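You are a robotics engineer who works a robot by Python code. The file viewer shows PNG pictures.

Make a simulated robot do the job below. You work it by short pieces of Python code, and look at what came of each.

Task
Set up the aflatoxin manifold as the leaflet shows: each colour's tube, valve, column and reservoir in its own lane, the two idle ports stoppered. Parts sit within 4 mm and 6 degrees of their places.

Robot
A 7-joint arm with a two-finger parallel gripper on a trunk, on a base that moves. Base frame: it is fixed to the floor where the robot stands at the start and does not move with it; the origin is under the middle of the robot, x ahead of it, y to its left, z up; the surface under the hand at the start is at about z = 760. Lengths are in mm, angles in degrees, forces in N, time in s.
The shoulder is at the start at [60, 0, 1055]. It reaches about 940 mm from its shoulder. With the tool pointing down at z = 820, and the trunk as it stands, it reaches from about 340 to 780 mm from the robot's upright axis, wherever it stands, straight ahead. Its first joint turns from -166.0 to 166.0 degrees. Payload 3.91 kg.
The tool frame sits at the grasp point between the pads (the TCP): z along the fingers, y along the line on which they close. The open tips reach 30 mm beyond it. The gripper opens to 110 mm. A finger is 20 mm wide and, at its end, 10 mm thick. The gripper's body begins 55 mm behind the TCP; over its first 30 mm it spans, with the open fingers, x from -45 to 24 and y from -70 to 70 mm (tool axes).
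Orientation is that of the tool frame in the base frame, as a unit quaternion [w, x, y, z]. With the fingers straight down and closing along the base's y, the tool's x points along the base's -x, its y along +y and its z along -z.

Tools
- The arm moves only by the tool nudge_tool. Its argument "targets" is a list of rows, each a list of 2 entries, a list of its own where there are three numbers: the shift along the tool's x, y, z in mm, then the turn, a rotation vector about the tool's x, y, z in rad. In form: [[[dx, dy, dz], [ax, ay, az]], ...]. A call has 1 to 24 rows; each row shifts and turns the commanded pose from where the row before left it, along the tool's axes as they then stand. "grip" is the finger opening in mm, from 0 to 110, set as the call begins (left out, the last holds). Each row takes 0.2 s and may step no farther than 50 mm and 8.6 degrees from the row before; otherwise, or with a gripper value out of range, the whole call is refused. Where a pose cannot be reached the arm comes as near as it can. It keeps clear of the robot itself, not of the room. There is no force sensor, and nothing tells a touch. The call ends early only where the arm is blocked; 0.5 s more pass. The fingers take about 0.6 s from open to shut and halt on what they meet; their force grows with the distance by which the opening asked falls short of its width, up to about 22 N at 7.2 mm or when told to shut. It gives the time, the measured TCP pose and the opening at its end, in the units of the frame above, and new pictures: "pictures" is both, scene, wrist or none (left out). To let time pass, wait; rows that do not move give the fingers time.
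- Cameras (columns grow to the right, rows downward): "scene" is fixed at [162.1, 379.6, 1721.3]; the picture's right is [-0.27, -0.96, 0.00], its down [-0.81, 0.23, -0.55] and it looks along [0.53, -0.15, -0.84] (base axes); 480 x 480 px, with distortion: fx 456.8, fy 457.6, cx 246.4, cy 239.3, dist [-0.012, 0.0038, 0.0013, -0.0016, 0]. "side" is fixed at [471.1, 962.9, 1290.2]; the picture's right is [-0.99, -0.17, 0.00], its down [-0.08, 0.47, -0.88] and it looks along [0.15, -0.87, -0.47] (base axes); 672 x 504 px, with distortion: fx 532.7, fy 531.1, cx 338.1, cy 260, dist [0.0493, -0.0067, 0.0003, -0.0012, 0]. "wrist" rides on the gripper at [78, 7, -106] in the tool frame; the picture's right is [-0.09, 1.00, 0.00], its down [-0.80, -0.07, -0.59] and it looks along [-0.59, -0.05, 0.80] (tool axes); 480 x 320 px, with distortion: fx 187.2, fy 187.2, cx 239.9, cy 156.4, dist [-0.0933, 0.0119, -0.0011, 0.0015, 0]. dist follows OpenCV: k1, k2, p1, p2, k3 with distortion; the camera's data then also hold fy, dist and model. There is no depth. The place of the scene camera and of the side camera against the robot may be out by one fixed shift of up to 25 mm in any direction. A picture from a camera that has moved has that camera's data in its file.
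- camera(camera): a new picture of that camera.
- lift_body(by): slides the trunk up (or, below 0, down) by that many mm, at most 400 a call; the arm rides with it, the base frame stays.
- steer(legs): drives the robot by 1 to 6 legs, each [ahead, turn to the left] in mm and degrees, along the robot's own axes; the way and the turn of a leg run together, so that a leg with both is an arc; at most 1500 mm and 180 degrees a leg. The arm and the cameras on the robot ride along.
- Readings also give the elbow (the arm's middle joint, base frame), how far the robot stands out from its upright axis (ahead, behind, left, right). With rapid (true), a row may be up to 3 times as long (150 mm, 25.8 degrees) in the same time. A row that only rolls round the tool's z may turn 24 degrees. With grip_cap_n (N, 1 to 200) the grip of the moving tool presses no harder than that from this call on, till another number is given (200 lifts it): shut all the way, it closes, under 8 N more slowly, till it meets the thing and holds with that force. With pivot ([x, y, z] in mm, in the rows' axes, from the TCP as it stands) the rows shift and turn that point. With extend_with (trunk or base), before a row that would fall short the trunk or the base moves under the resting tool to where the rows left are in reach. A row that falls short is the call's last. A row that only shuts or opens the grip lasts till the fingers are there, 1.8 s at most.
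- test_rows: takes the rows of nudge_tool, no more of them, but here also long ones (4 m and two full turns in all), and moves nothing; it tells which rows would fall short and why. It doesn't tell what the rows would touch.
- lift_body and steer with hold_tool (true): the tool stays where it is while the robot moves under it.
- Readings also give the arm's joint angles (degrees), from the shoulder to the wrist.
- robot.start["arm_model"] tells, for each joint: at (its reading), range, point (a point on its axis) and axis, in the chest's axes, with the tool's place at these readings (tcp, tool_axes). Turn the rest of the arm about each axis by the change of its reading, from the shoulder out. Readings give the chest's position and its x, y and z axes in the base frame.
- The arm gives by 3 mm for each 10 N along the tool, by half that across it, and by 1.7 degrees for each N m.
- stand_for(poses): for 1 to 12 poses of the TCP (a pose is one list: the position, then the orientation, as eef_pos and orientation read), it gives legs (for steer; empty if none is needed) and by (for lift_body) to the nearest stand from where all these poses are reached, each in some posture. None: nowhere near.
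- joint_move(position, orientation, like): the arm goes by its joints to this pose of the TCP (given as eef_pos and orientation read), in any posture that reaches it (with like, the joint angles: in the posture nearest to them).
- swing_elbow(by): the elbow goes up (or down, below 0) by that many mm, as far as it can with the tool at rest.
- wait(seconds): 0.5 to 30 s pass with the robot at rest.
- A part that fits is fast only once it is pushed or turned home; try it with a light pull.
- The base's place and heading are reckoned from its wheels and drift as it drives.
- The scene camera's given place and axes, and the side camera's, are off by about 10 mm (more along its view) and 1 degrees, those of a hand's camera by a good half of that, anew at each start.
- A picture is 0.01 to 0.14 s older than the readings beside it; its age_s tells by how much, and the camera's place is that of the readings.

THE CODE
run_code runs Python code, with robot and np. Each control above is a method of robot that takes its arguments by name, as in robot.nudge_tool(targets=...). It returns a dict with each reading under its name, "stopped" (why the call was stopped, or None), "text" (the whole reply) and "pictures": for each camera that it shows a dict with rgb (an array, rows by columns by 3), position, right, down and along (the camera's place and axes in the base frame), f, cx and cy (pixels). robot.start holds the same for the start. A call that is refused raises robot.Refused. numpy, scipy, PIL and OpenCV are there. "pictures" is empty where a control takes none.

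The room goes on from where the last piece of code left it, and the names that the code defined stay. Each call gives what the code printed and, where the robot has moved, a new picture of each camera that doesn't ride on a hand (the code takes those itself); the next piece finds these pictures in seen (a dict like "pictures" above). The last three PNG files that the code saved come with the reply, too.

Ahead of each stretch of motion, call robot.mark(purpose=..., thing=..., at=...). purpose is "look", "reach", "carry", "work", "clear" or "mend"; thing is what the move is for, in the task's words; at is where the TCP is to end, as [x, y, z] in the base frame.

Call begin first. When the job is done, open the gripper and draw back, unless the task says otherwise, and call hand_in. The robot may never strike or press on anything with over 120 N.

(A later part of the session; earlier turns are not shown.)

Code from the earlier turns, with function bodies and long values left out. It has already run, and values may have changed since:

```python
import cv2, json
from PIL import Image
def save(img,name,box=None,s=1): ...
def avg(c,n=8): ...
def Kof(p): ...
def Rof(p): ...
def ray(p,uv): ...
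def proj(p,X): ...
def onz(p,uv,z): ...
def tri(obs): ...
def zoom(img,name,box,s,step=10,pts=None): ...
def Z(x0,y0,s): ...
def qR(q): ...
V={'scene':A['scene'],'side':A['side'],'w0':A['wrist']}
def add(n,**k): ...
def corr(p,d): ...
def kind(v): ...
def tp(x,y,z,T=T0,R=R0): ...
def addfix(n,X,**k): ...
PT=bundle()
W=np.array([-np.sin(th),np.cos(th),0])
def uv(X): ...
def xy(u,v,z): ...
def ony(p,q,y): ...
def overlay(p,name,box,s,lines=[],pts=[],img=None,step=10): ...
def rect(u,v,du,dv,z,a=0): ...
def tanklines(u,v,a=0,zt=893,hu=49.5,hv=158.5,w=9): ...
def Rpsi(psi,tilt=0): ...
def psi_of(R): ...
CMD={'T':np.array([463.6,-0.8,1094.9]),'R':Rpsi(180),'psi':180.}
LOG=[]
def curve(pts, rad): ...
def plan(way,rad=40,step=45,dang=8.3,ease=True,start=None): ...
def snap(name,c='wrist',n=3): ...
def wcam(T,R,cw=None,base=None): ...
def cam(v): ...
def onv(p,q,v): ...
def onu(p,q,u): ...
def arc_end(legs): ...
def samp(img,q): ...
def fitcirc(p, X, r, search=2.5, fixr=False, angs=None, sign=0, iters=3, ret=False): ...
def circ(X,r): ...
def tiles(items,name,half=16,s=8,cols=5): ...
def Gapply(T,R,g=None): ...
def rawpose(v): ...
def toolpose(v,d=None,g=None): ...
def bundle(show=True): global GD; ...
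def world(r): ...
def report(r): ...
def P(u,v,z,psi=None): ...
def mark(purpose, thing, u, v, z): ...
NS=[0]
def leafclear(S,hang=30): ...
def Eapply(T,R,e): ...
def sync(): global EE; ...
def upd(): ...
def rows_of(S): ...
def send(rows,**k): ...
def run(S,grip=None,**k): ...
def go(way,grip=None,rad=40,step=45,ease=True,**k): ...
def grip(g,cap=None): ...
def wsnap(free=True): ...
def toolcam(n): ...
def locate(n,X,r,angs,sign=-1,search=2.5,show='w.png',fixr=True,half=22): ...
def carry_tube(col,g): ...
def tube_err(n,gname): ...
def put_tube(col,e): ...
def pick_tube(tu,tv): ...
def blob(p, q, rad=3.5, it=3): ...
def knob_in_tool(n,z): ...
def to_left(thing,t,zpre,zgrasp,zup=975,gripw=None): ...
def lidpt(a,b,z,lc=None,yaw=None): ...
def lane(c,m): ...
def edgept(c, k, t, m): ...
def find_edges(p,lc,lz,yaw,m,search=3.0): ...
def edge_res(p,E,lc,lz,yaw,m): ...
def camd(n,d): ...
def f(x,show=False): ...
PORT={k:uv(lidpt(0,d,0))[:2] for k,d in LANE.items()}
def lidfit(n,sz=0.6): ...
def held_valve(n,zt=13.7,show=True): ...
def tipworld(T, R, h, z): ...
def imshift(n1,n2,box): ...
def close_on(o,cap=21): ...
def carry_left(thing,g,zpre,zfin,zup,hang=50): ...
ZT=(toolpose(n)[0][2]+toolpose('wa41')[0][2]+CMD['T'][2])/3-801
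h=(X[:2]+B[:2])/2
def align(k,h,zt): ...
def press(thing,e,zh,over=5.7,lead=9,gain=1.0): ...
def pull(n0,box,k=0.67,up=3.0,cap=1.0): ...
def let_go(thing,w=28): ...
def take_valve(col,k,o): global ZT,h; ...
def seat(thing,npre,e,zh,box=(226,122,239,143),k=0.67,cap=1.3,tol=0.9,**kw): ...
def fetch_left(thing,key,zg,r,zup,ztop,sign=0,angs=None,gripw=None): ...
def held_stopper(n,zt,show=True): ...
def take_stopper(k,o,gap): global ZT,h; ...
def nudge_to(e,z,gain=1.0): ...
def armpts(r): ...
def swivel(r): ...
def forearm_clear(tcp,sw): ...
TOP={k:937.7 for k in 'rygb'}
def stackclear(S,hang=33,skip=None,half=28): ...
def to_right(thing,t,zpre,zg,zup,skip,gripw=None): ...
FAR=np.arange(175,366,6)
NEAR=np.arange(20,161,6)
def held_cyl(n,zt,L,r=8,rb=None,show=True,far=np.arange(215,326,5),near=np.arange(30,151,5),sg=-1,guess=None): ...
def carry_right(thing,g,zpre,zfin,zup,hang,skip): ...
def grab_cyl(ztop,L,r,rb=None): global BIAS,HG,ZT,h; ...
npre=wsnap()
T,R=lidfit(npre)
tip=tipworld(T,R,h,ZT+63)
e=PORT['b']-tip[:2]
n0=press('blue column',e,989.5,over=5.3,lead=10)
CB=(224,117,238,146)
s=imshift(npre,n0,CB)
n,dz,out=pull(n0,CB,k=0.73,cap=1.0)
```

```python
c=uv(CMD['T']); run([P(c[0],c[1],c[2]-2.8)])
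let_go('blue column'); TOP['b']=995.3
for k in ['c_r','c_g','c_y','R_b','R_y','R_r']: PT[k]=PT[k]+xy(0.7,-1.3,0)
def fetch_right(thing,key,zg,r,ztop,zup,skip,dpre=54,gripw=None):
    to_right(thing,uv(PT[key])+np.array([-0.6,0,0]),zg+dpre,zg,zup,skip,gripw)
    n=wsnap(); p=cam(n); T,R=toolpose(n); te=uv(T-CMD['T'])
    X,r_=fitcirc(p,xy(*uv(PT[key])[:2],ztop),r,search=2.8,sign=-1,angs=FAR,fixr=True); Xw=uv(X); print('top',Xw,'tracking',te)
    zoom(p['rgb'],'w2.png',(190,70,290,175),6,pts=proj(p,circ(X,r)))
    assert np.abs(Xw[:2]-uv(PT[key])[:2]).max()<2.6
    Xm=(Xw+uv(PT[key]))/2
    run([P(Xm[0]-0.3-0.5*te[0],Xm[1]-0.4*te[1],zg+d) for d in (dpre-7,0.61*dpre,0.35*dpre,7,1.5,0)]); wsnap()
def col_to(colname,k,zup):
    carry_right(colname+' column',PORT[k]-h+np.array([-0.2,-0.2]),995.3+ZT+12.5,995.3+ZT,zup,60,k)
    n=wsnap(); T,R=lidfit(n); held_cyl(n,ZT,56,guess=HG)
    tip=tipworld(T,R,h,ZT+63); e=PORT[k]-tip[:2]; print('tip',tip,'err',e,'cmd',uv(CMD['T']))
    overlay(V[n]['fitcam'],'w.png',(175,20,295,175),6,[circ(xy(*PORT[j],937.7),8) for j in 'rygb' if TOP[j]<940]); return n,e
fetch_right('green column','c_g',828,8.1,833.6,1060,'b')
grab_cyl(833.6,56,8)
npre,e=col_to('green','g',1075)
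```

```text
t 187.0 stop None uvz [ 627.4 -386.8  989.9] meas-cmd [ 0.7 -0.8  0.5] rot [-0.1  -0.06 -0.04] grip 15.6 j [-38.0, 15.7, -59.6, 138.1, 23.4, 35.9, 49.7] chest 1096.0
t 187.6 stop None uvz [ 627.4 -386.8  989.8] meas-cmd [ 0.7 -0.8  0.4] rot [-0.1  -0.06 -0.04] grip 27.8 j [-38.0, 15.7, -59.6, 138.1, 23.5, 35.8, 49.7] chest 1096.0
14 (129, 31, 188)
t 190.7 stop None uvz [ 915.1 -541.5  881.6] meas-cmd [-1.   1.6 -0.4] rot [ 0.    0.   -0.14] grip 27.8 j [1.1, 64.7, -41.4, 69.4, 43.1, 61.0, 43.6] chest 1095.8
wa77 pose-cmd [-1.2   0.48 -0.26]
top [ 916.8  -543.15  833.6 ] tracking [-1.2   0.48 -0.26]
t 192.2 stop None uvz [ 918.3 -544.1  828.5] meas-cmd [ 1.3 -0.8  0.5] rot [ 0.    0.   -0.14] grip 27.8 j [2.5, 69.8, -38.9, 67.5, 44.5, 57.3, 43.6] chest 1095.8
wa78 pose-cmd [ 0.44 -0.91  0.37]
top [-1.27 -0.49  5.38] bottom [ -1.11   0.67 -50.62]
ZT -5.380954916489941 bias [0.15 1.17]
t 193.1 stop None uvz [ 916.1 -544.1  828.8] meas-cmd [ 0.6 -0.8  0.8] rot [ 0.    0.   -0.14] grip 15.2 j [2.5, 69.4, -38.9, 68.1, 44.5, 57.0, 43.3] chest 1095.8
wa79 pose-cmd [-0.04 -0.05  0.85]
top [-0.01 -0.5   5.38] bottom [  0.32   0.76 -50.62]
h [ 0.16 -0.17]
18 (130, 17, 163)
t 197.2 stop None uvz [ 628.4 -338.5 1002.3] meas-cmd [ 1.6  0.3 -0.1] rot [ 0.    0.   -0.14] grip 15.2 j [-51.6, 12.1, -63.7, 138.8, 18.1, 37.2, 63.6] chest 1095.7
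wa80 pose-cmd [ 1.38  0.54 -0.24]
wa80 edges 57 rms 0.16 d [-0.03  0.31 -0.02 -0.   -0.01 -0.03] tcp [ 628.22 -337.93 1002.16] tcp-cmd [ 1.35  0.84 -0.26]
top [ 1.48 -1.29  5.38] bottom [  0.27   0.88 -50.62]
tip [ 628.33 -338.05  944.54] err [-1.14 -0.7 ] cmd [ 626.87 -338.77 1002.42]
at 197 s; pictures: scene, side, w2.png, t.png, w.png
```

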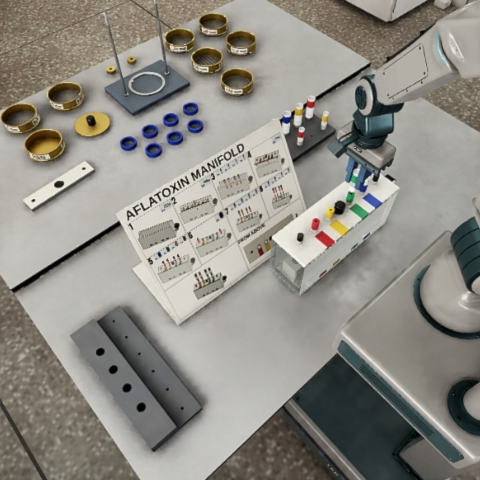

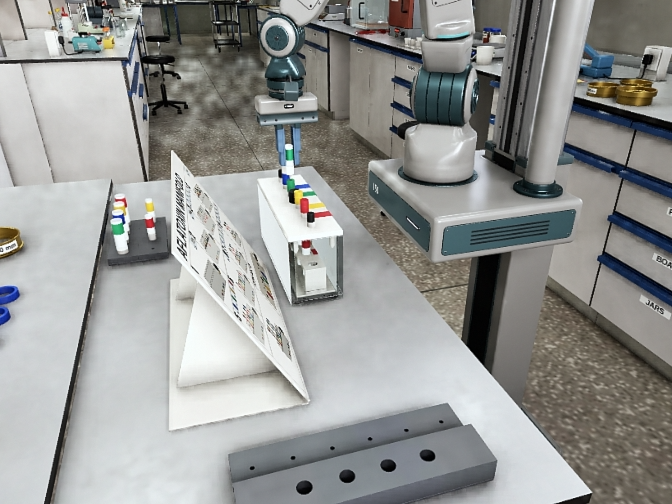

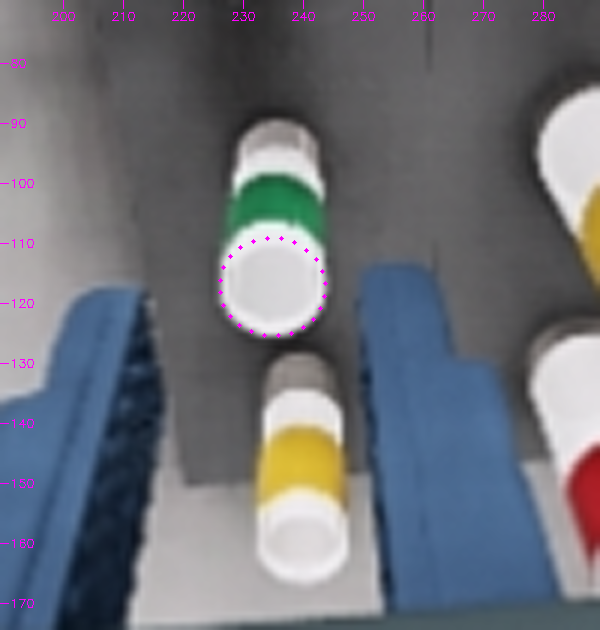

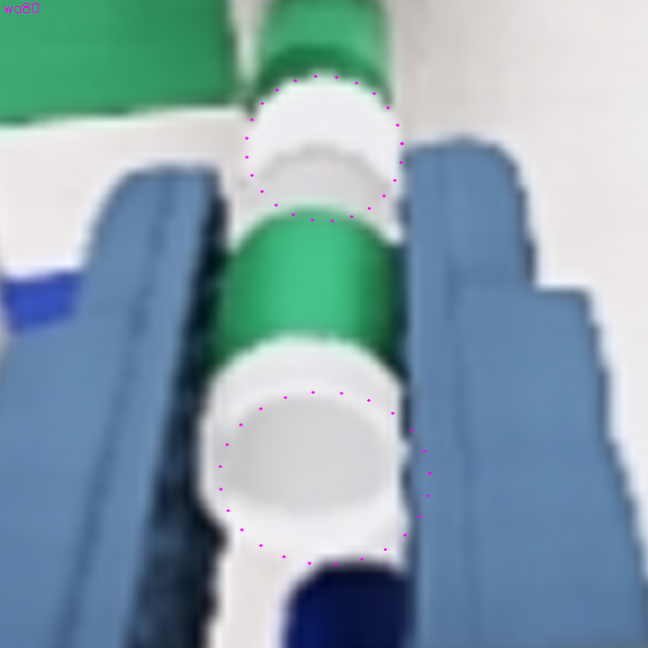

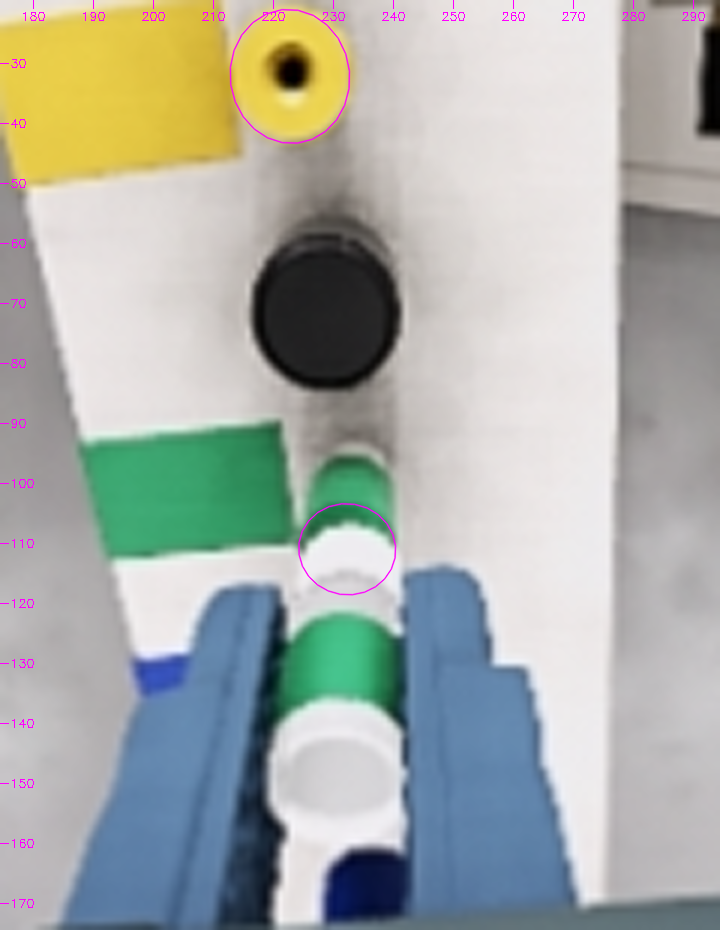

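```python
def seat(thing,npre,e,zh,box,k,cap=1.0,tol=1.0,up=2.8,**kw):
    n0=press(thing,e,zh,**kw); s=imshift(npre,n0,box); slip=s[0][1]/k
    depth=V[n0]['fit'][0][2]+slip-zh; print('slip',round(slip,2),s,'above home by',round(depth,2))
    assert depth<tol
    snap('sideA','side',4)
    n,dz,out=pull(n0,box,k=k,cap=cap,up=up); snap('sideB','side',4)
    print('lid corners in the side view',imshift('sideA','sideB',(252,172,270,190)),imshift('sideA','sideB',(326,222,346,240)))
    Image.fromarray(np.hstack([cv2.resize(V[v]['rgb'][75:170,198:268],None,fx=6,fy=6,interpolation=cv2.INTER_CUBIC) for v in(npre,n0,n)])).save('w.png')
    assert out<0.9
    if dz<1.6:
        c=uv(CMD['T']); run([P(c[0],c[1],c[2]-(up-max(dz-0.4,0)))])
    return n
seat('green column',npre,e,995.3+ZT,CB,0.73,gain=0.9,lead=10,over=5.6)
```

```text
t 199.6 stop None uvz [ 626.1 -340.4  988.6] meas-cmd [ 0.3 -0.9 -1. ] rot [ 0.    0.   -0.14] grip 15.2 j [-48.0, 14.1, -60.8, 139.8, 21.6, 35.2, 59.8] chest 1095.3
wa81 pose-cmd [ 0.31 -0.78 -1.1 ]
wa81 edges 57 rms 0.15 d [ 0.87  1.12  0.02  0.02 -0.01  0.05] tcp [ 627.03 -339.07  988.54] tcp-cmd [ 1.18  0.34 -1.08]
slip 0.0 (array([-0.08,  0.  ]), 0.999) above home by -1.38
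t 200.4 stop None uvz [ 627.  -338.3  990.1] meas-cmd [ 1.1  1.1 -2.3] rot [-0.1  -0.06 -0.14] grip 16.2 j [-49.0, 13.6, -61.5, 139.6, 20.7, 35.7, 60.8] chest 1095.7
wa82 pose-cmd [ 0.56  0.96 -1.29]
wa82 edges 58 rms 0.16 d [ 0.45 -0.07  1.02  0.01 -0.01 -0.01] tcp [ 626.86 -338.51  992.14] tcp-cmd [ 1.02  0.9  -0.28]
hand rose over the lid by 3.6 part slid in the fingers by 2.45 => part came out by 1.15 (array([ 0.33, -1.79]), 0.985)
lid corners in the side view (array([-0.12, -0.09]), 0.984) (array([ 0.1 , -0.02]), 0.995)
Traceback (most recent call last):
  File "code80", line 14, in <module>
    seat('green column',npre,e,995.3+ZT,CB,0.73,gain=0.9,lead=10,over=5.6)
    ~~~~^^^^^^^^^^^^^^^^^^^^^^^^^^^^^^^^^^^^^^^^^^^^^^^^^^^^^^^^^^^^^^^^^^
  File "code80", line 10, in seat
    assert out<0.9
           ^^^^^^^
AssertionError
at 200 s; pictures: scene, side, w.png
```

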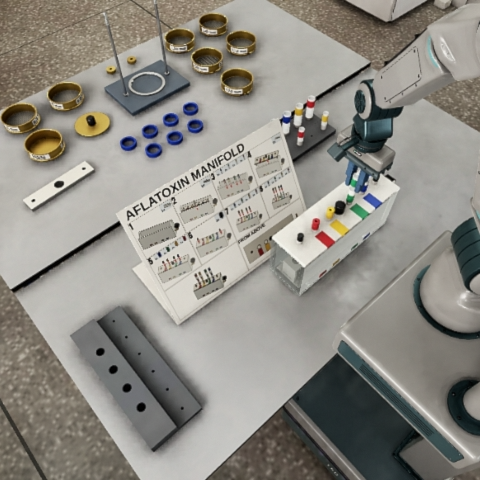

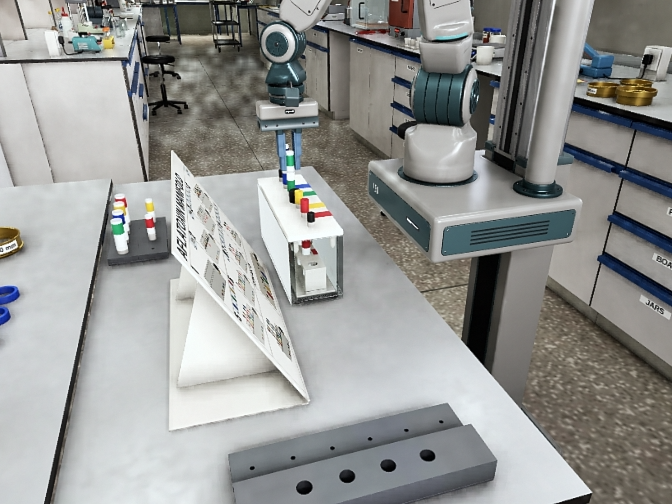

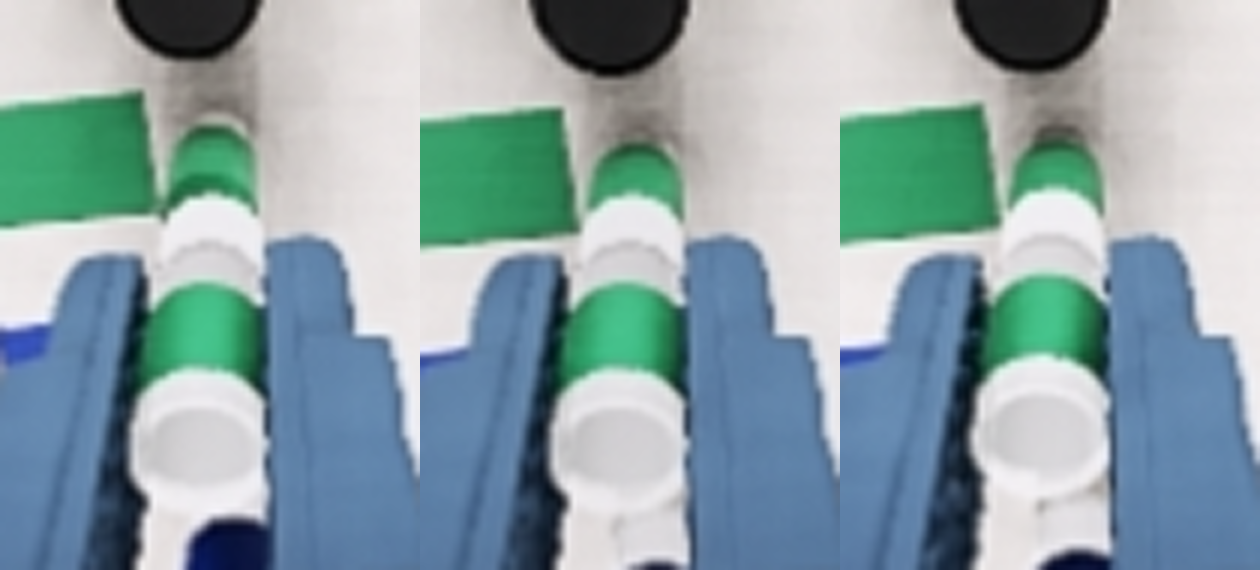

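```python
def edge_z(n,k,z0,r,sign=0,search=1.3):
    # height at which the near edge of a ring round port k is seen
    p=V[n]['fitcam']; X,_=fitcirc(p,xy(*PORT[k],z0),r,search=search,fixr=True,sign=sign,angs=np.arange(45,136,5))
    q=proj(p,X+r*W)[0]; return uv(onv(p,q,PORT[k][1]+r))[2]
for n,k in [('wa75','b'),('wa76','b'),('wa81','g'),('wa82','g')]:
    z=[edge_z(n,k,914,8),edge_z(n,k,937,8,-1,1.8),edge_z(n,k,969,8,1,2.0),edge_z(n,k,987,8,-1,2.0)]; print(n,k,np.round(z,2),np.round(np.array(z)-z[0],2))
```

```text
wa75 b [914.15 936.48 967.44 988.92] [ 0.   22.32 53.28 74.76]
wa76 b [913.69 937.02 967.86 989.69] [ 0.   23.33 54.17 76.01]
wa81 g [913.92 936.74 966.65 988.25] [ 0.   22.83 52.73 74.33]
wa82 g [913.98 936.11 966.54 987.89] [ 0.   22.13 52.55 73.91]
at 200 s; pictures: none, as the robot has not moved
```

```python
def pull(n0,box,k=0.67,up=3.0,cap=1.0,lane=None,r=8):
    c=uv(CMD['T'])
    run([P(c[0],c[1],c[2]+d) for d in (0,up/2,up)],grip_cap_n=cap)
    n=wsnap(False); T,R=lidfit(n,sz=3); s=imshift(n0,n,box); dz=T[2]-V[n0]['fit'][0][2]
    q=np.array([(box[0]+box[2])/2,(box[1]+box[3])/2]); v=min(PORT.values(),key=lambda g:abs(g[1]-c[1]))[1]+r
    out=uv(onv(V[n]['fitcam'],q+s[0],v))[2]-uv(onv(V[n0]['fitcam'],q,v))[2]
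    print('hand rose over the lid by',round(dz,2),'shift in the fingers',s,'part rose over the lid by',round(out,2))
    return n,dz,out
let_go('green column'); TOP['g']=995
fetch_right('yellow column','c_y',828,8.1,833.6,1060,'g')
grab_cyl(833.6,56,8)
npre,e=col_to('yellow','y',1078)
```

```text
t 201.0 stop None uvz [ 627.2 -338.2  990.2] meas-cmd [ 1.4  1.2 -2.2] rot [ 0.    0.   -0.14] grip 28.0 j [-49.0, 13.6, -61.5, 139.5, 20.7, 35.7, 60.9] chest 1095.7
16 (144, 20, 213)
t 204.5 stop None uvz [ 916.8 -594.3  882.4] meas-cmd [ 0.8 -1.5  0.4] rot [ 0.    0.   -0.14] grip 28.0 j [7.5, 67.9, -40.9, 61.4, 42.3, 64.3, 42.6] chest 1097.4
wa83 pose-cmd [-0.2  -1.4   0.09]
top [ 915.65 -593.71  833.6 ] tracking [-0.2  -1.4   0.09]
t 206.2 stop None uvz [ 915.8 -593.6  828.1] meas-cmd [-0.2 -0.9  0.1] rot [-0.06  0.1  -0.2 ] grip 28.0 j [8.5, 72.4, -38.7, 60.7, 43.4, 60.0, 42.3] chest 1097.4
wa84 pose-cmd [-0.79 -0.67  0.26]
top [ 0.81 -0.36  5.47] bottom [  1.06   0.52 -50.53]
ZT -5.465118745174891 bias [0.17 0.95]
t 207.1 stop None uvz [ 915.9 -593.5  828. ] meas-cmd [-0.  -0.8 -0. ] rot [-0.06  0.1  -0.19] grip 15.3 j [8.5, 72.4, -38.7, 60.7, 43.4, 60.0, 42.3] chest 1097.4
wa85 pose-cmd [-0.63 -0.63  0.16]
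top [ 0.16 -0.64  5.47] bottom [  0.09   0.44 -50.53]
h [ 0.12 -0.32]
20 (131, 22, 192)
t 211.4 stop None uvz [ 628.8 -270.5 1002.9] meas-cmd [2.1 0.  0.6] rot [-0.06  0.1  -0.2 ] grip 15.3 j [-62.1, 10.4, -61.0, 139.1, 15.3, 36.9, 78.9] chest 1095.3
wa86 pose-cmd [ 1.83 -0.44  0.61]
wa86 edges 51 rms 0.19 d [-0.09  0.74 -0.02  0.03  0.01  0.03] tcp [ 628.47 -270.24 1002.94] tcp-cmd [1.73 0.3  0.59]
top [ 0.21 -0.77  5.47] bottom [  0.18   0.47 -50.53]
tip [ 628.48 -270.53  945.41] err [-1.46 -0.12] cmd [ 626.74 -270.54 1002.36]
at 211 s; pictures: scene, side, w2.png, t.png, w.png
```

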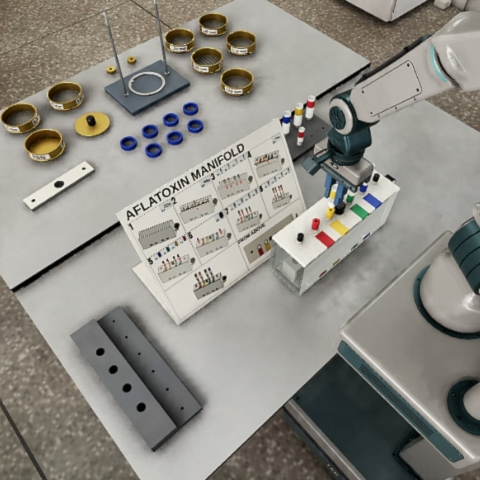

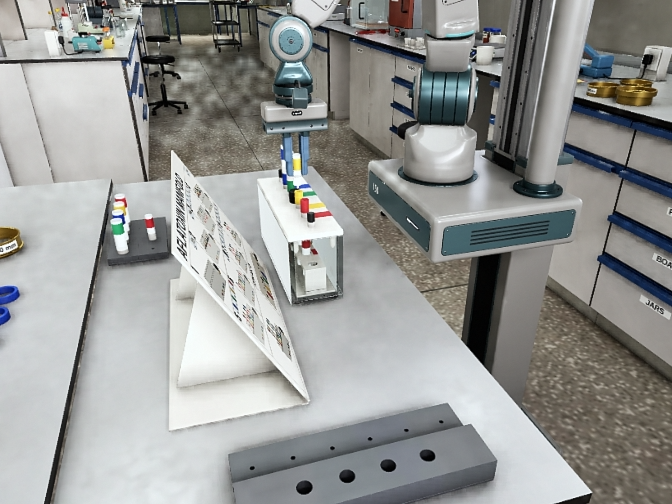

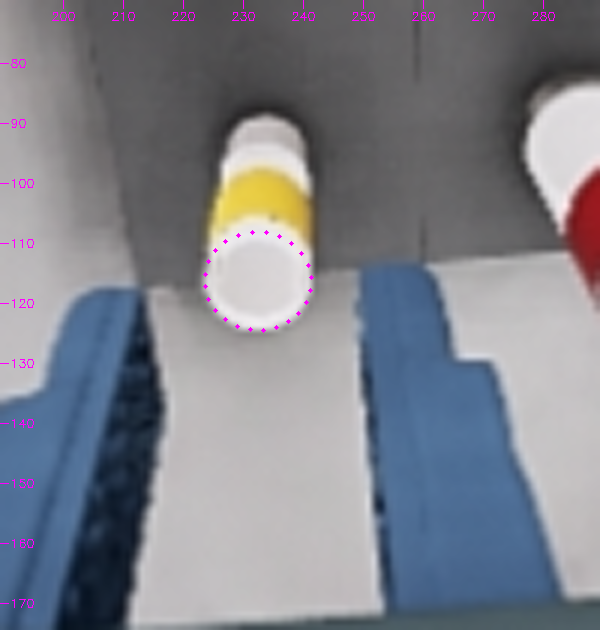

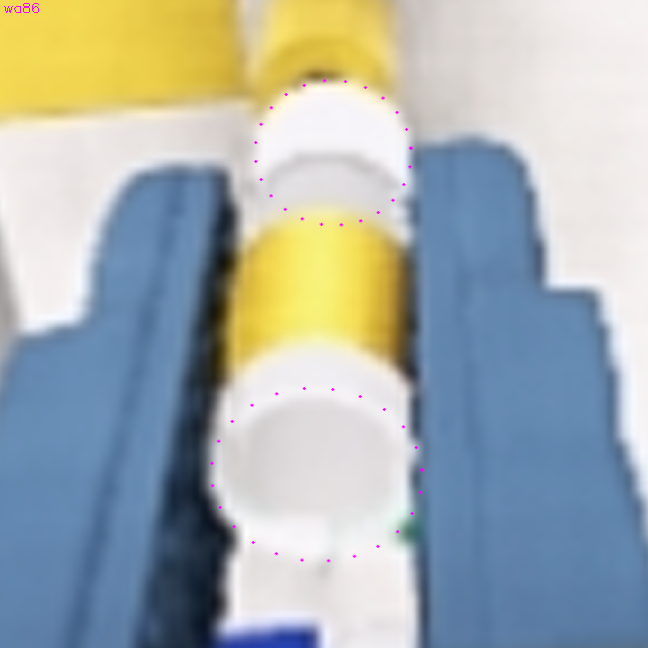

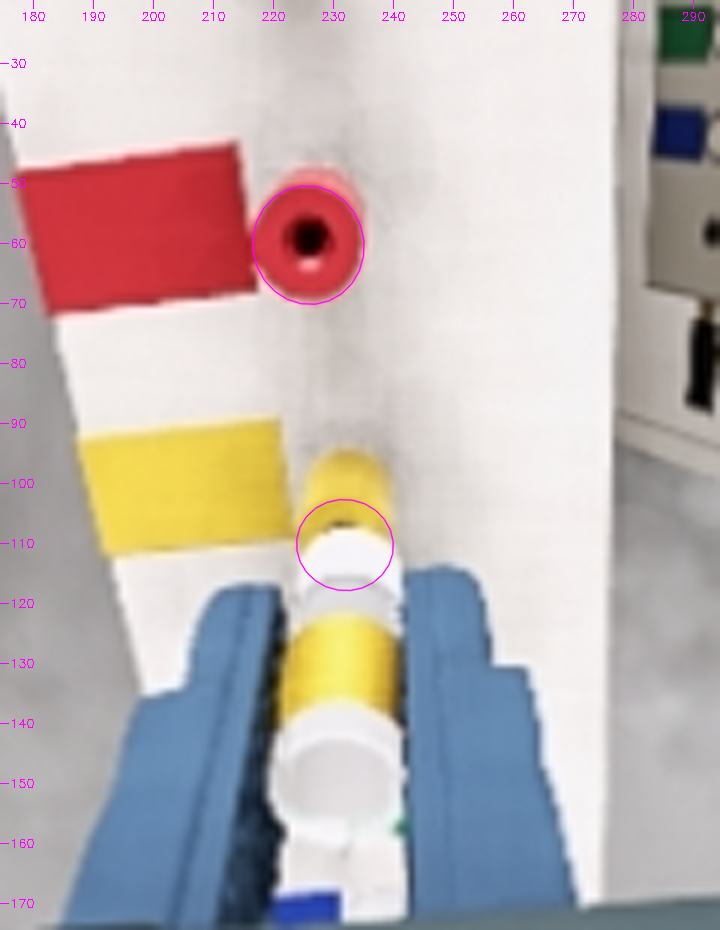

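```python
seat('yellow column',npre,e,994.6+ZT,CB,0.73,gain=0.9,lead=11,over=5.7,tol=1.4)
n='wa%d'%NS[0]; print([round(z,2) for z in (edge_z(n,'y',914,8),edge_z(n,'y',937,8,0,1.8),edge_z(n,'y',967,8,0,2.0))])
```

```text
t 213.9 stop None uvz [ 625.3 -271.2  988.5] meas-cmd [-0.1 -0.6 -0.3] rot [ 0.06 -0.1  -0.14] grip 15.3 j [-59.2, 12.5, -58.4, 140.3, 19.0, 34.4, 75.3] chest 1095.1
wa87 pose-cmd [ 0.02 -0.23 -0.18]
wa87 edges 53 rms 0.17 d [ 1.44  0.56  0.55  0.   -0.   -0.01] tcp [ 626.89 -270.32  989.2 ] tcp-cmd [1.47 0.33 0.37]
slip 0.07 (array([0.17, 0.05]), 0.979) above home by 0.14
t 214.9 stop None uvz [ 625.6 -270.2  991.1] meas-cmd [ 0.2  0.4 -0.5] rot [-0.1  -0.06 -0.14] grip 15.8 j [-59.6, 12.2, -58.7, 140.2, 18.5, 34.7, 76.0] chest 1095.3
wa88 pose-cmd [-0.13 -0.1  -1.38]
wa88 edges 55 rms 0.17 d [1.29 0.5  0.12 0.02 0.   0.01] tcp [ 626.58 -270.25  990.38] tcp-cmd [ 1.15  0.4  -1.26]
hand rose over the lid by 1.17 shift in the fingers (array([-0.02, -0.8 ]), 0.978) part rose over the lid by -0.13
lid corners in the side view (array([0.05, 0.02]), 0.996) (array([ 0.04, -0.29]), 0.995)
t 215.3 stop None uvz [ 625.6 -270.1  991.2] meas-cmd [0.2 0.5 1.6] rot [ 0.06 -0.1  -0.14] grip 15.9 j [-59.5, 12.3, -58.6, 140.2, 18.6, 34.7, 75.8] chest 1095.5
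[np.float64(913.65), np.float64(936.17), np.float64(966.44)]
at 215 s; pictures: scene, side, w.png
```

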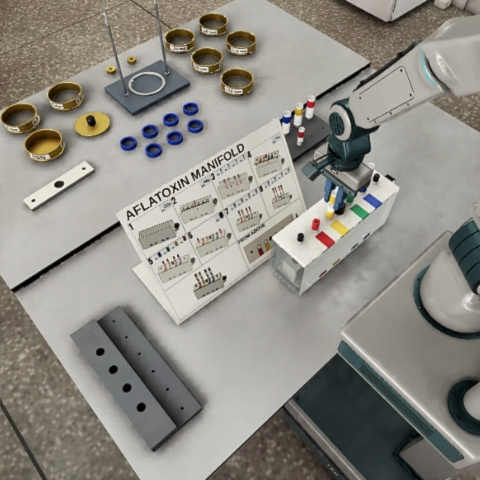

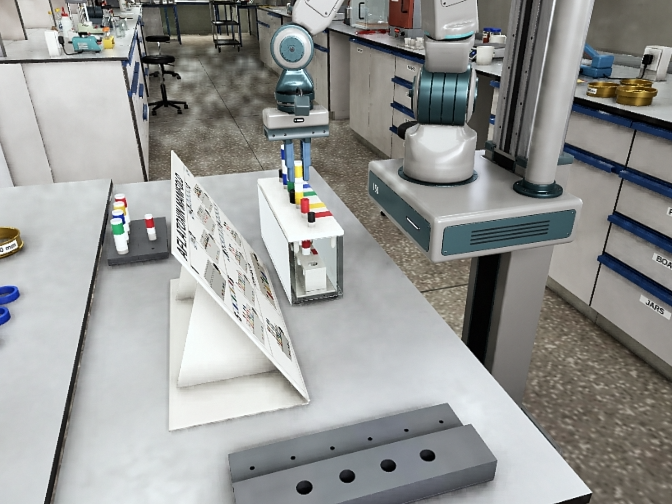

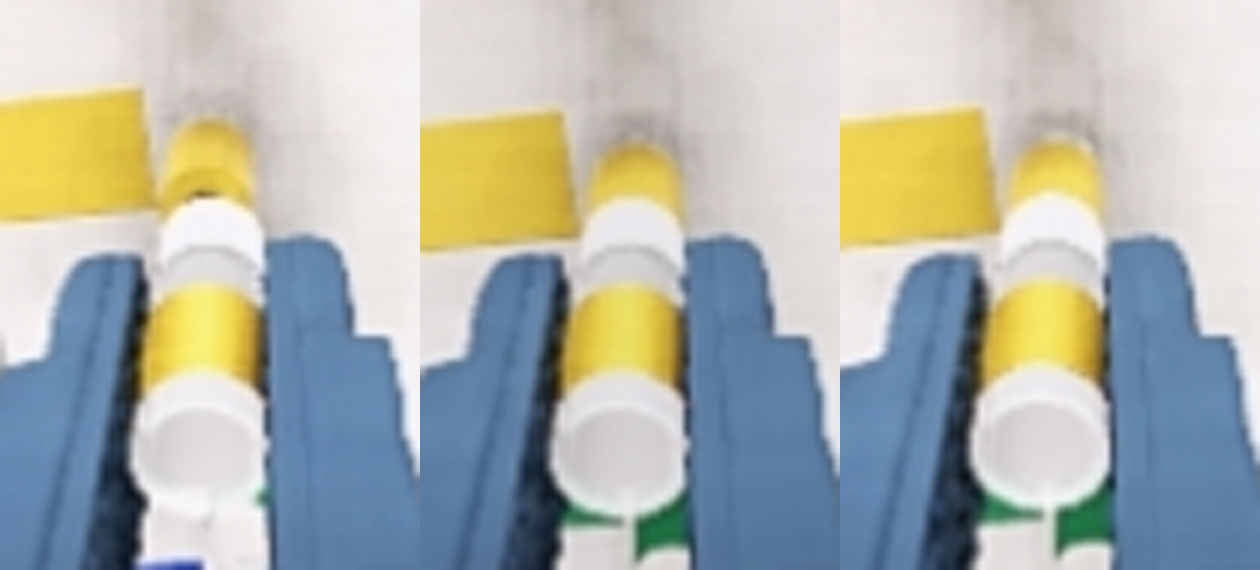

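```python
let_go('yellow column'); TOP['y']=995
def col_to(colname,k,zup,du=-1.2):
    carry_right(colname+' column',PORT[k]-h+np.array([du,-0.2]),995.3+ZT+12.5,994.6+ZT,zup,60,k)
    n=wsnap(); T,R=lidfit(n); held_cyl(n,ZT,56,guess=HG)
    tip=tipworld(T,R,h,ZT+63); e=PORT[k]-tip[:2]; print('tip',tip,'err',e,'cmd',uv(CMD['T']))
    overlay(V[n]['fitcam'],'w.png',(175,20,295,175),6,[circ(xy(*PORT[j],937.7),8) for j in 'rygb' if TOP[j]<940]+[circ(xy(*PORT['i0'],929.5),6.9)]); return n,e
fetch_right('red column','c_r',828,8.1,833.6,1062,'y')
grab_cyl(833.6,56,8)
npre,e=col_to('red','r',1078)
```

```text
t 215.8 stop None uvz [ 625.8 -269.6  989.3] meas-cmd [ 0.4  1.1 -0.3] rot [ 0.    0.   -0.14] grip 27.9 j [-59.3, 12.5, -58.4, 140.2, 18.9, 34.6, 75.6] chest 1095.3
15 (86, 24, 161)
t 219.2 stop None uvz [ 916.3 -493.1  880.6] meas-cmd [ 0.1 -0.2 -1.4] rot [ 0.    0.   -0.14] grip 27.9 j [-4.4, 62.4, -41.0, 74.6, 43.0, 58.5, 46.4] chest 1095.1
wa89 pose-cmd [-0.14  0.18 -0.89]
top [ 916.63 -492.92  833.6 ] tracking [-0.14  0.18 -0.89]
t 220.6 stop None uvz [ 918.3 -493.   827.5] meas-cmd [ 1.9 -0.  -0.5] rot [ 0.    0.   -0.14] grip 27.9 j [-3.0, 67.2, -38.2, 73.6, 44.7, 54.1, 45.7] chest 1095.1
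wa90 pose-cmd [ 0.91 -0.66 -0.35]
top [-0.2  -1.61  5.79] bottom [  0.09  -0.13 -50.21]
ZT -5.788553595350663 bias [0.24 1.45]
t 221.5 stop None uvz [ 916.2 -493.6  826.9] meas-cmd [ 0.2  1.  -1.1] rot [ 0.26  0.02 -0.2 ] grip 15.5 j [-2.7, 67.1, -38.1, 73.5, 44.7, 54.3, 45.5] chest 1095.1
wa91 pose-cmd [ 0.34  0.48 -0.28]
top [ 0.07 -1.21  5.79] bottom [  0.23   0.11 -50.21]
h [ 0.15 -1.05]
19 (90, 19, 134)
t 225.7 stop None uvz [ 626.2 -223.2 1001.8] meas-cmd [ 0.7  0.5 -0.2] rot [ 0.2   0.12 -0.04] grip 15.5 j [-70.9, 11.9, -61.8, 138.2, 17.6, 37.5, 85.1] chest 1094.9
wa92 pose-cmd [-0.09  0.07  0.13]
wa92 edges 29 rms 0.16 d [ 1.13 -0.02  0.18 -0.    0.    0.  ] tcp [ 626.57 -223.61 1002.33] tcp-cmd [1.04 0.04 0.31]
top [ 0.16 -1.32  5.79] bottom [  0.34   0.29 -50.21]
tip [ 626.69 -224.49  945.11] err [ 0.2  -0.01] cmd [ 625.54 -223.65 1002.02]
at 226 s; pictures: scene, side, w2.png, t.png, w.png
```

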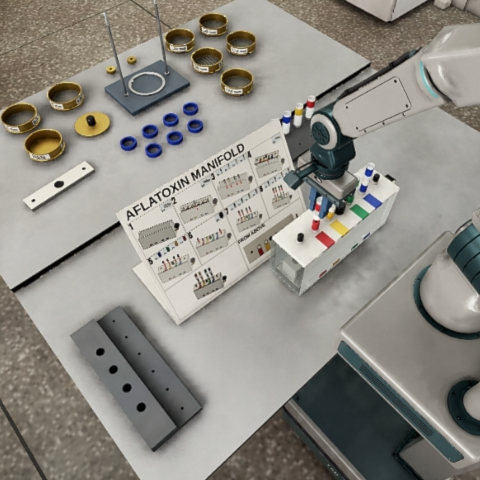

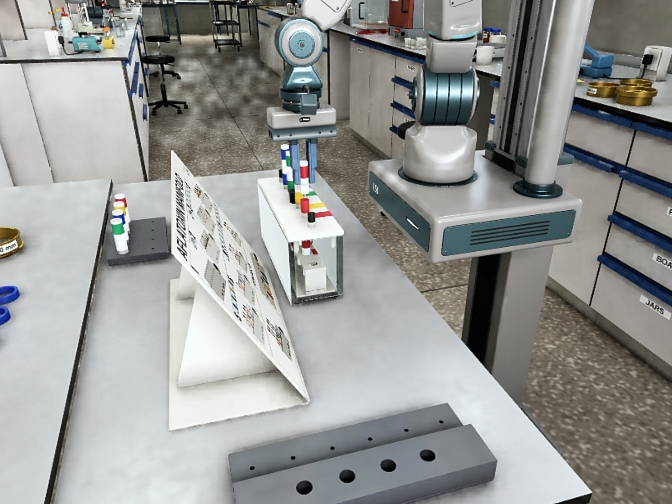

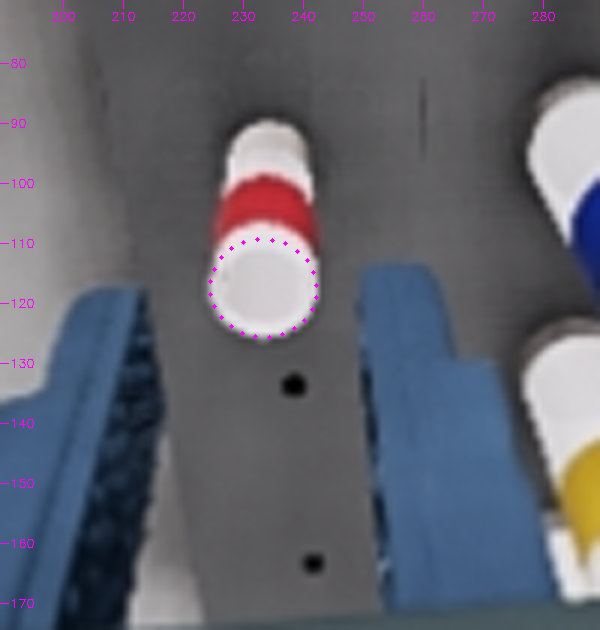

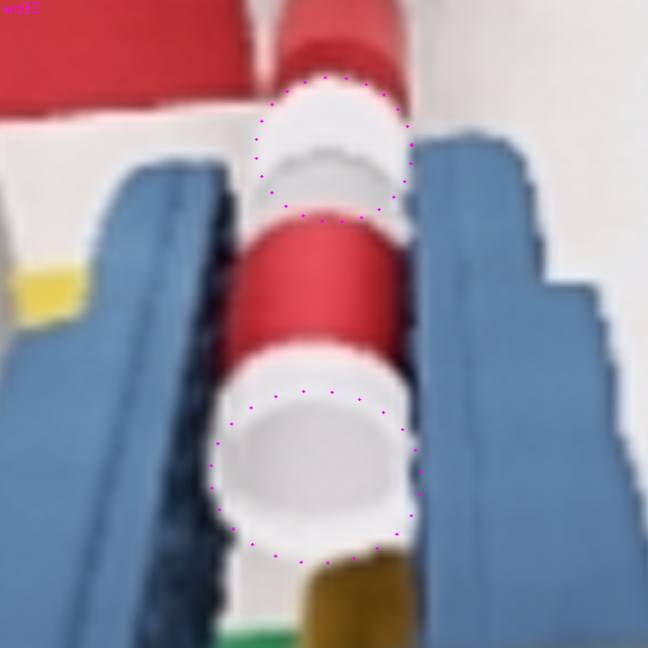

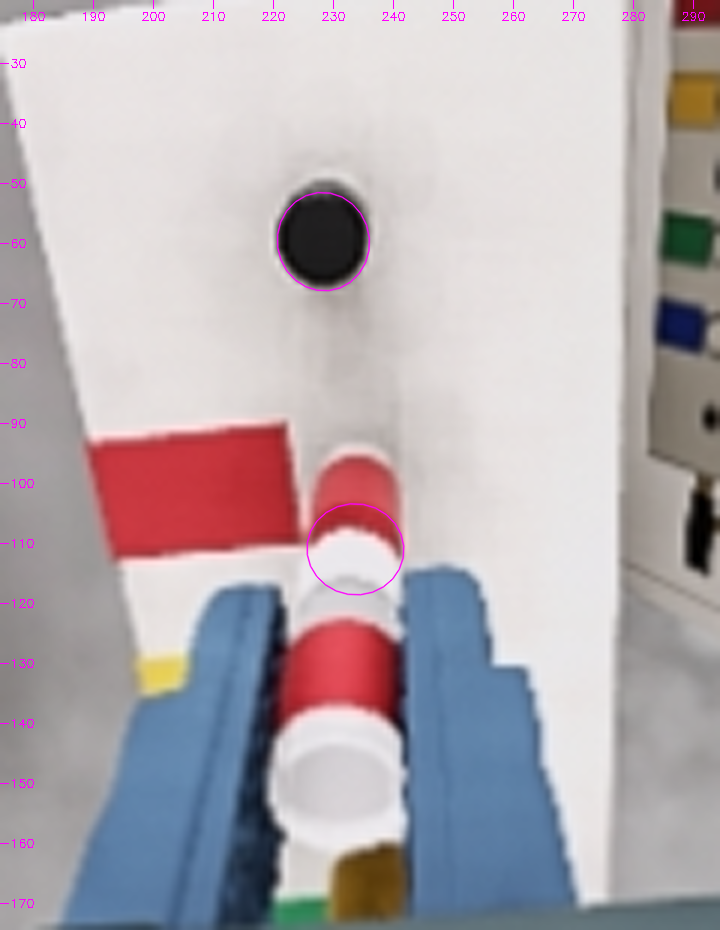

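```python
seat('red column',npre,e+np.array([0,0.1]),994.6+ZT,CB,0.73,gain=1.0,lead=11,over=5.7,tol=1.4)
n='wa%d'%NS[0]; print([round(z,2) for z in (edge_z(n,'r',914,8),edge_z(n,'r',937,8,0,1.8),edge_z(n,'r',967,8,0,2.0))])
```

```text
t 228.2 stop None uvz [ 627.6 -223.   988.2] meas-cmd [ 1.9  0.6 -0.3] rot [ 0.04  0.16 -0.04] grip 15.5 j [-67.4, 14.5, -58.6, 138.7, 21.6, 35.7, 81.4] chest 1093.9
wa93 pose-cmd [ 1.23  0.86 -0.37]
wa93 edges 27 rms 0.16 d [ 0.22 -1.3   1.01 -0.01  0.01  0.01] tcp [ 627.19 -224.01  989.15] tcp-cmd [ 1.45 -0.44  0.64]
slip 0.0 (array([0.03, 0.  ]), 0.999) above home by 0.34
t 229.0 stop None uvz [ 627.4 -222.3  992. ] meas-cmd [1.7 1.2 0.7] rot [0.04 0.16 0.06] grip 15.8 j [-68.1, 14.0, -59.2, 138.6, 20.8, 36.1, 82.3] chest 1094.2
wa94 pose-cmd [1.1  0.59 0.53]
wa94 edges 27 rms 0.15 d [ 0.41 -0.   -1.57 -0.   -0.    0.01] tcp [ 627.24 -222.98  990.28] tcp-cmd [ 1.51  0.59 -1.04]
hand rose over the lid by 1.13 shift in the fingers (array([ 0.18, -0.21]), 0.996) part rose over the lid by -1.01
lid corners in the side view (array([-0.06,  0.05]), 0.995) (array([-0.02, -1.56]), 0.982)
t 229.5 stop None uvz [ 626.5 -222.9  989.6] meas-cmd [0.7 0.7 0.4] rot [ 0.04  0.16 -0.04] grip 15.7 j [-67.8, 14.2, -58.9, 138.9, 21.1, 35.7, 81.9] chest 1094.2
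[np.float64(913.96), np.float64(936.29), np.float64(966.41)]
at 230 s; pictures: scene, side, w.png
```

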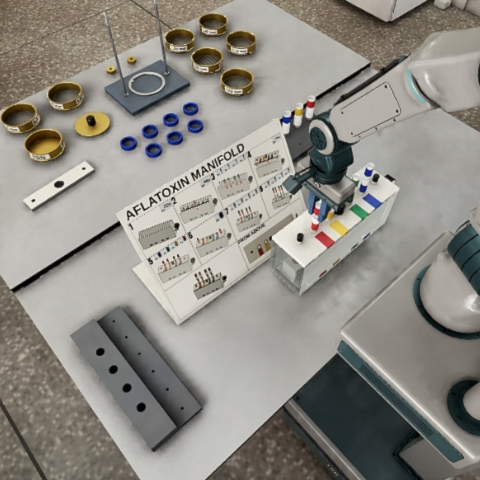

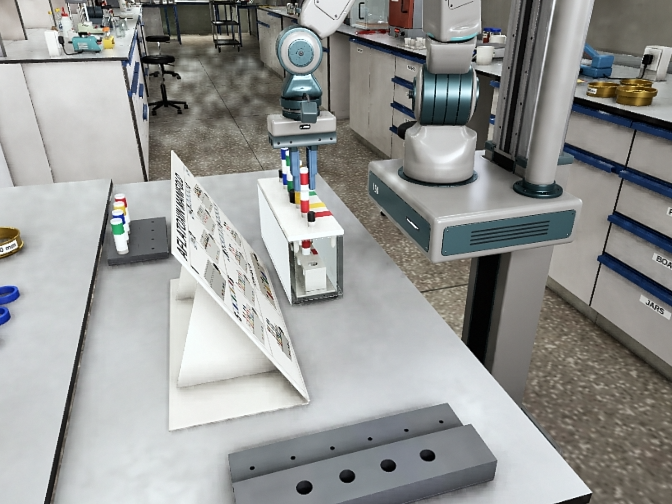

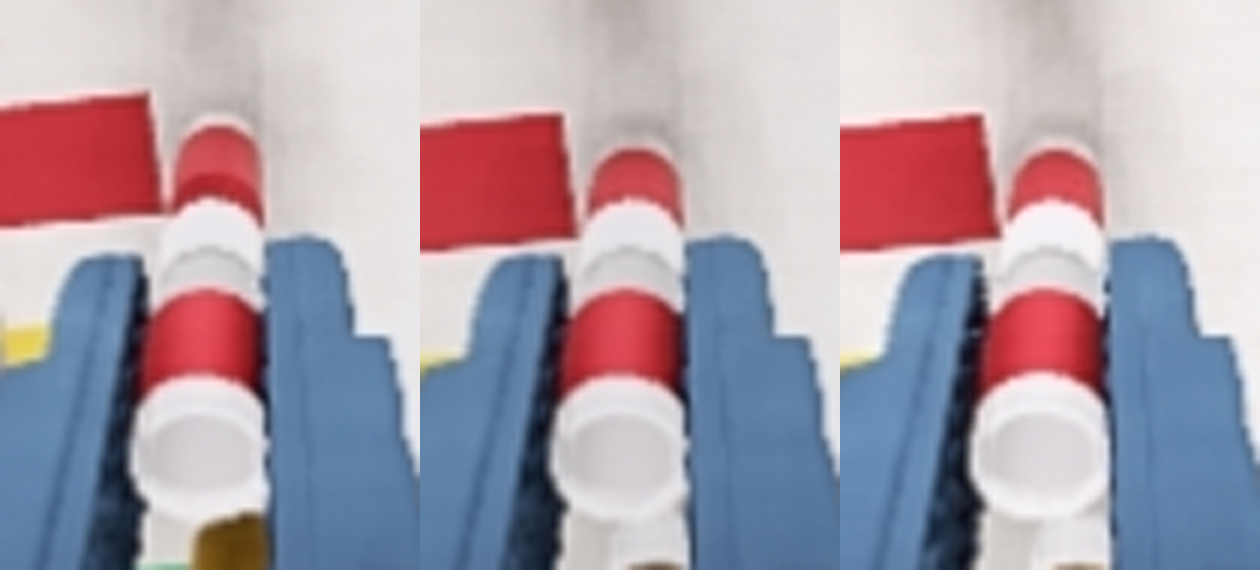

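```python
let_go('red column',30); TOP['r']=995
PT['R_g']=xy(976.9,-443.0,850.6)
for k in ['R_g','R_b','R_y','R_r']: print(k,uv(PT[k]))
to_right('blue reservoir',uv(PT['R_b'])+np.array([-0.4,0,0]),900,846,1062,'r',gripw=None)
n=wsnap(); p=cam(n); T,R=toolpose(n); te=uv(T-CMD['T']); it=[]
X,r_=fitcirc(p,PT['R_b'],11,search=2.5,sign=-1,angs=FAR); print('top',uv(X),r_,te); it.append((p,X,[circ(X,r_)],'top'))
B,rb=fitcirc(p,xy(*uv(X)[:2],775.8),10.5,search=2.5,sign=-1,angs=NEAR); print('base',uv(B),rb); it.append((p,B,[circ(B,rb)],'base'))
tiles(it,'t.png',half=22,s=10); zoom(p['rgb'],'w.png',(180,40,300,175),7)
npick=n
```

```text
t 230.5 stop None uvz [ 626.6 -222.7  989.5] meas-cmd [0.8 0.9 0.3] rot [ 0.04  0.16 -0.04] grip 29.7 j [-67.8, 14.3, -58.9, 138.8, 21.2, 35.7, 81.9] chest 1094.2
R_g [ 976.9 -443.   850.6]
R_b [ 976.08 -492.45  850.65]
R_y [ 976.3  -541.86  850.64]
R_r [ 976.42 -592.67  850.65]
17 (88, 22, 163)
t 234.3 stop None uvz [ 976.1 -493.4  897.7] meas-cmd [ 0.4 -0.9 -2.3] rot [ 0.04  0.16 -0.04] grip 29.7 j [-0.3, 69.1, -41.3, 54.2, 41.3, 68.9, 54.9] chest 1094.0
wa95 pose-cmd [ 0.22 -1.2  -1.06]
top [ 976.56 -493.19  850.65] 11.10871085619316 [ 0.22 -1.2  -1.06]
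base [ 975.83 -491.66  775.8 ] 9.399480353030093
at 234 s; pictures: scene, side, t.png, w.png
```

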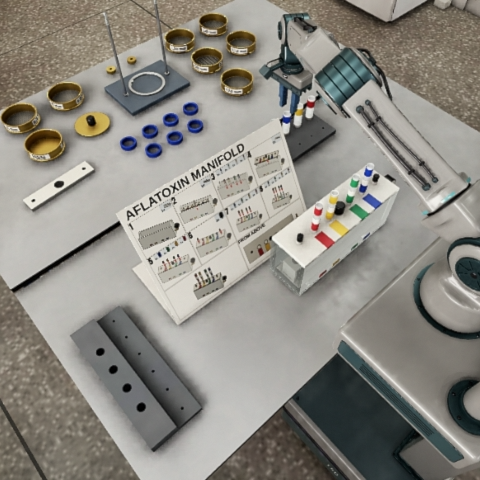

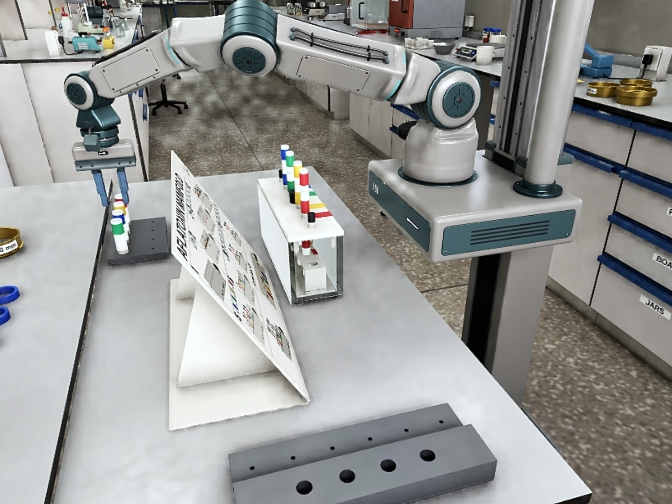

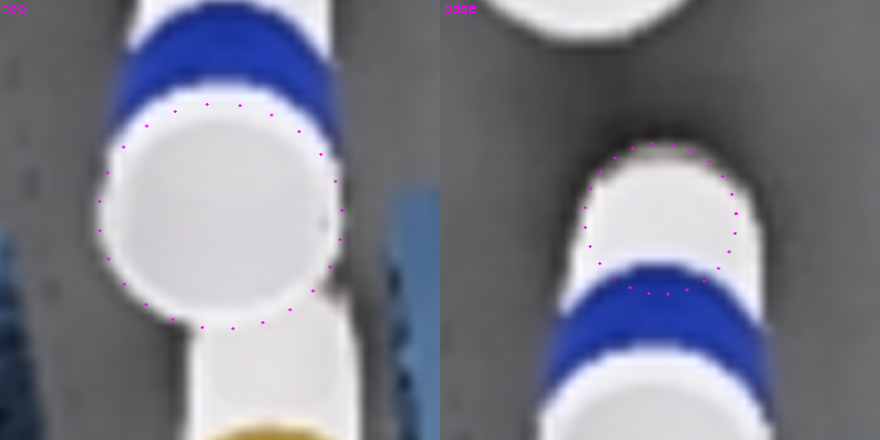

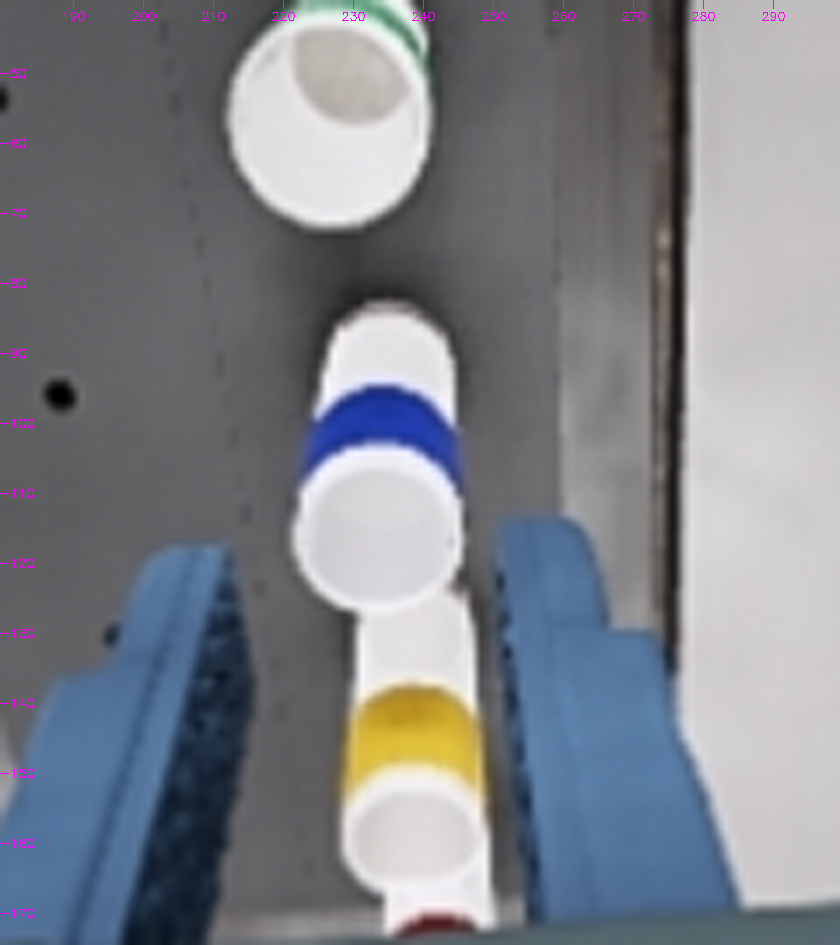

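```python
Xw=(uv(X)+uv(PT['R_b']))/2
run([P(Xw[0]-0.7,Xw[1]+0.3,846+d) for d in (48,36,20,7,1.5,0)],grip=36)
n=wsnap(); p=cam(n); T,R=toolpose(n)
X2,r2=fitcirc(p,X,11,search=2.5,sign=-1,angs=FAR); print('top',uv(X2),r2,'rel',uv(X2-T))
print('tri',uv(tri([(cam(npick),proj(cam(npick),X)[0]),(p,proj(p,X2)[0])])[0]))
ax=uv(X2)
def near_z(p,ax,z0,r,sign,search=2.5):
    Y,_=fitcirc(p,xy(ax[0],ax[1],z0),r,search=search,fixr=True,sign=sign,angs=np.arange(45,136,5)); q=proj(p,Y+r*W)[0]; return uv(onv(p,q,ax[1]+r))[2],uv(Y)[0]-ax[0]
print([near_z(p,ax,*a) for a in [(844,11,-1),(821,11,1),(783,11,-1,1.5),(776,11,-1,1.5)]])
zoom(p['rgb'],'w.png',(195,70,275,175),10,pts=proj(p,circ(X2,11)+circ(xy(ax[0],ax[1],775.8),11)[:13]))
```

```text
t 235.7 stop None uvz [ 974.7 -492.3  847.1] meas-cmd [-0.9  0.2  1.1] rot [0.04 0.16 0.06] grip 35.8 j [0.4, 73.3, -39.4, 53.9, 42.2, 64.7, 54.7] chest 1094.0
wa96 pose-cmd [-1.31 -0.13  0.78]
top [ 975.28 -493.09  850.65] 11.232329683764442 rel [ 1.02 -0.42  3.85]
tri [ 975.95 -492.97  850.95]
[(np.float64(845.2753049730865), np.float64(-0.06284232204961882)), (np.float64(821.8266972041428), np.float64(-0.017358158401179935)), (np.float64(783.758573572027), np.float64(-0.14487655563880253)), (np.float64(776.0382005742299), np.float64(0.14006245883399515))]
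at 236 s; pictures: scene, side, w.png
```

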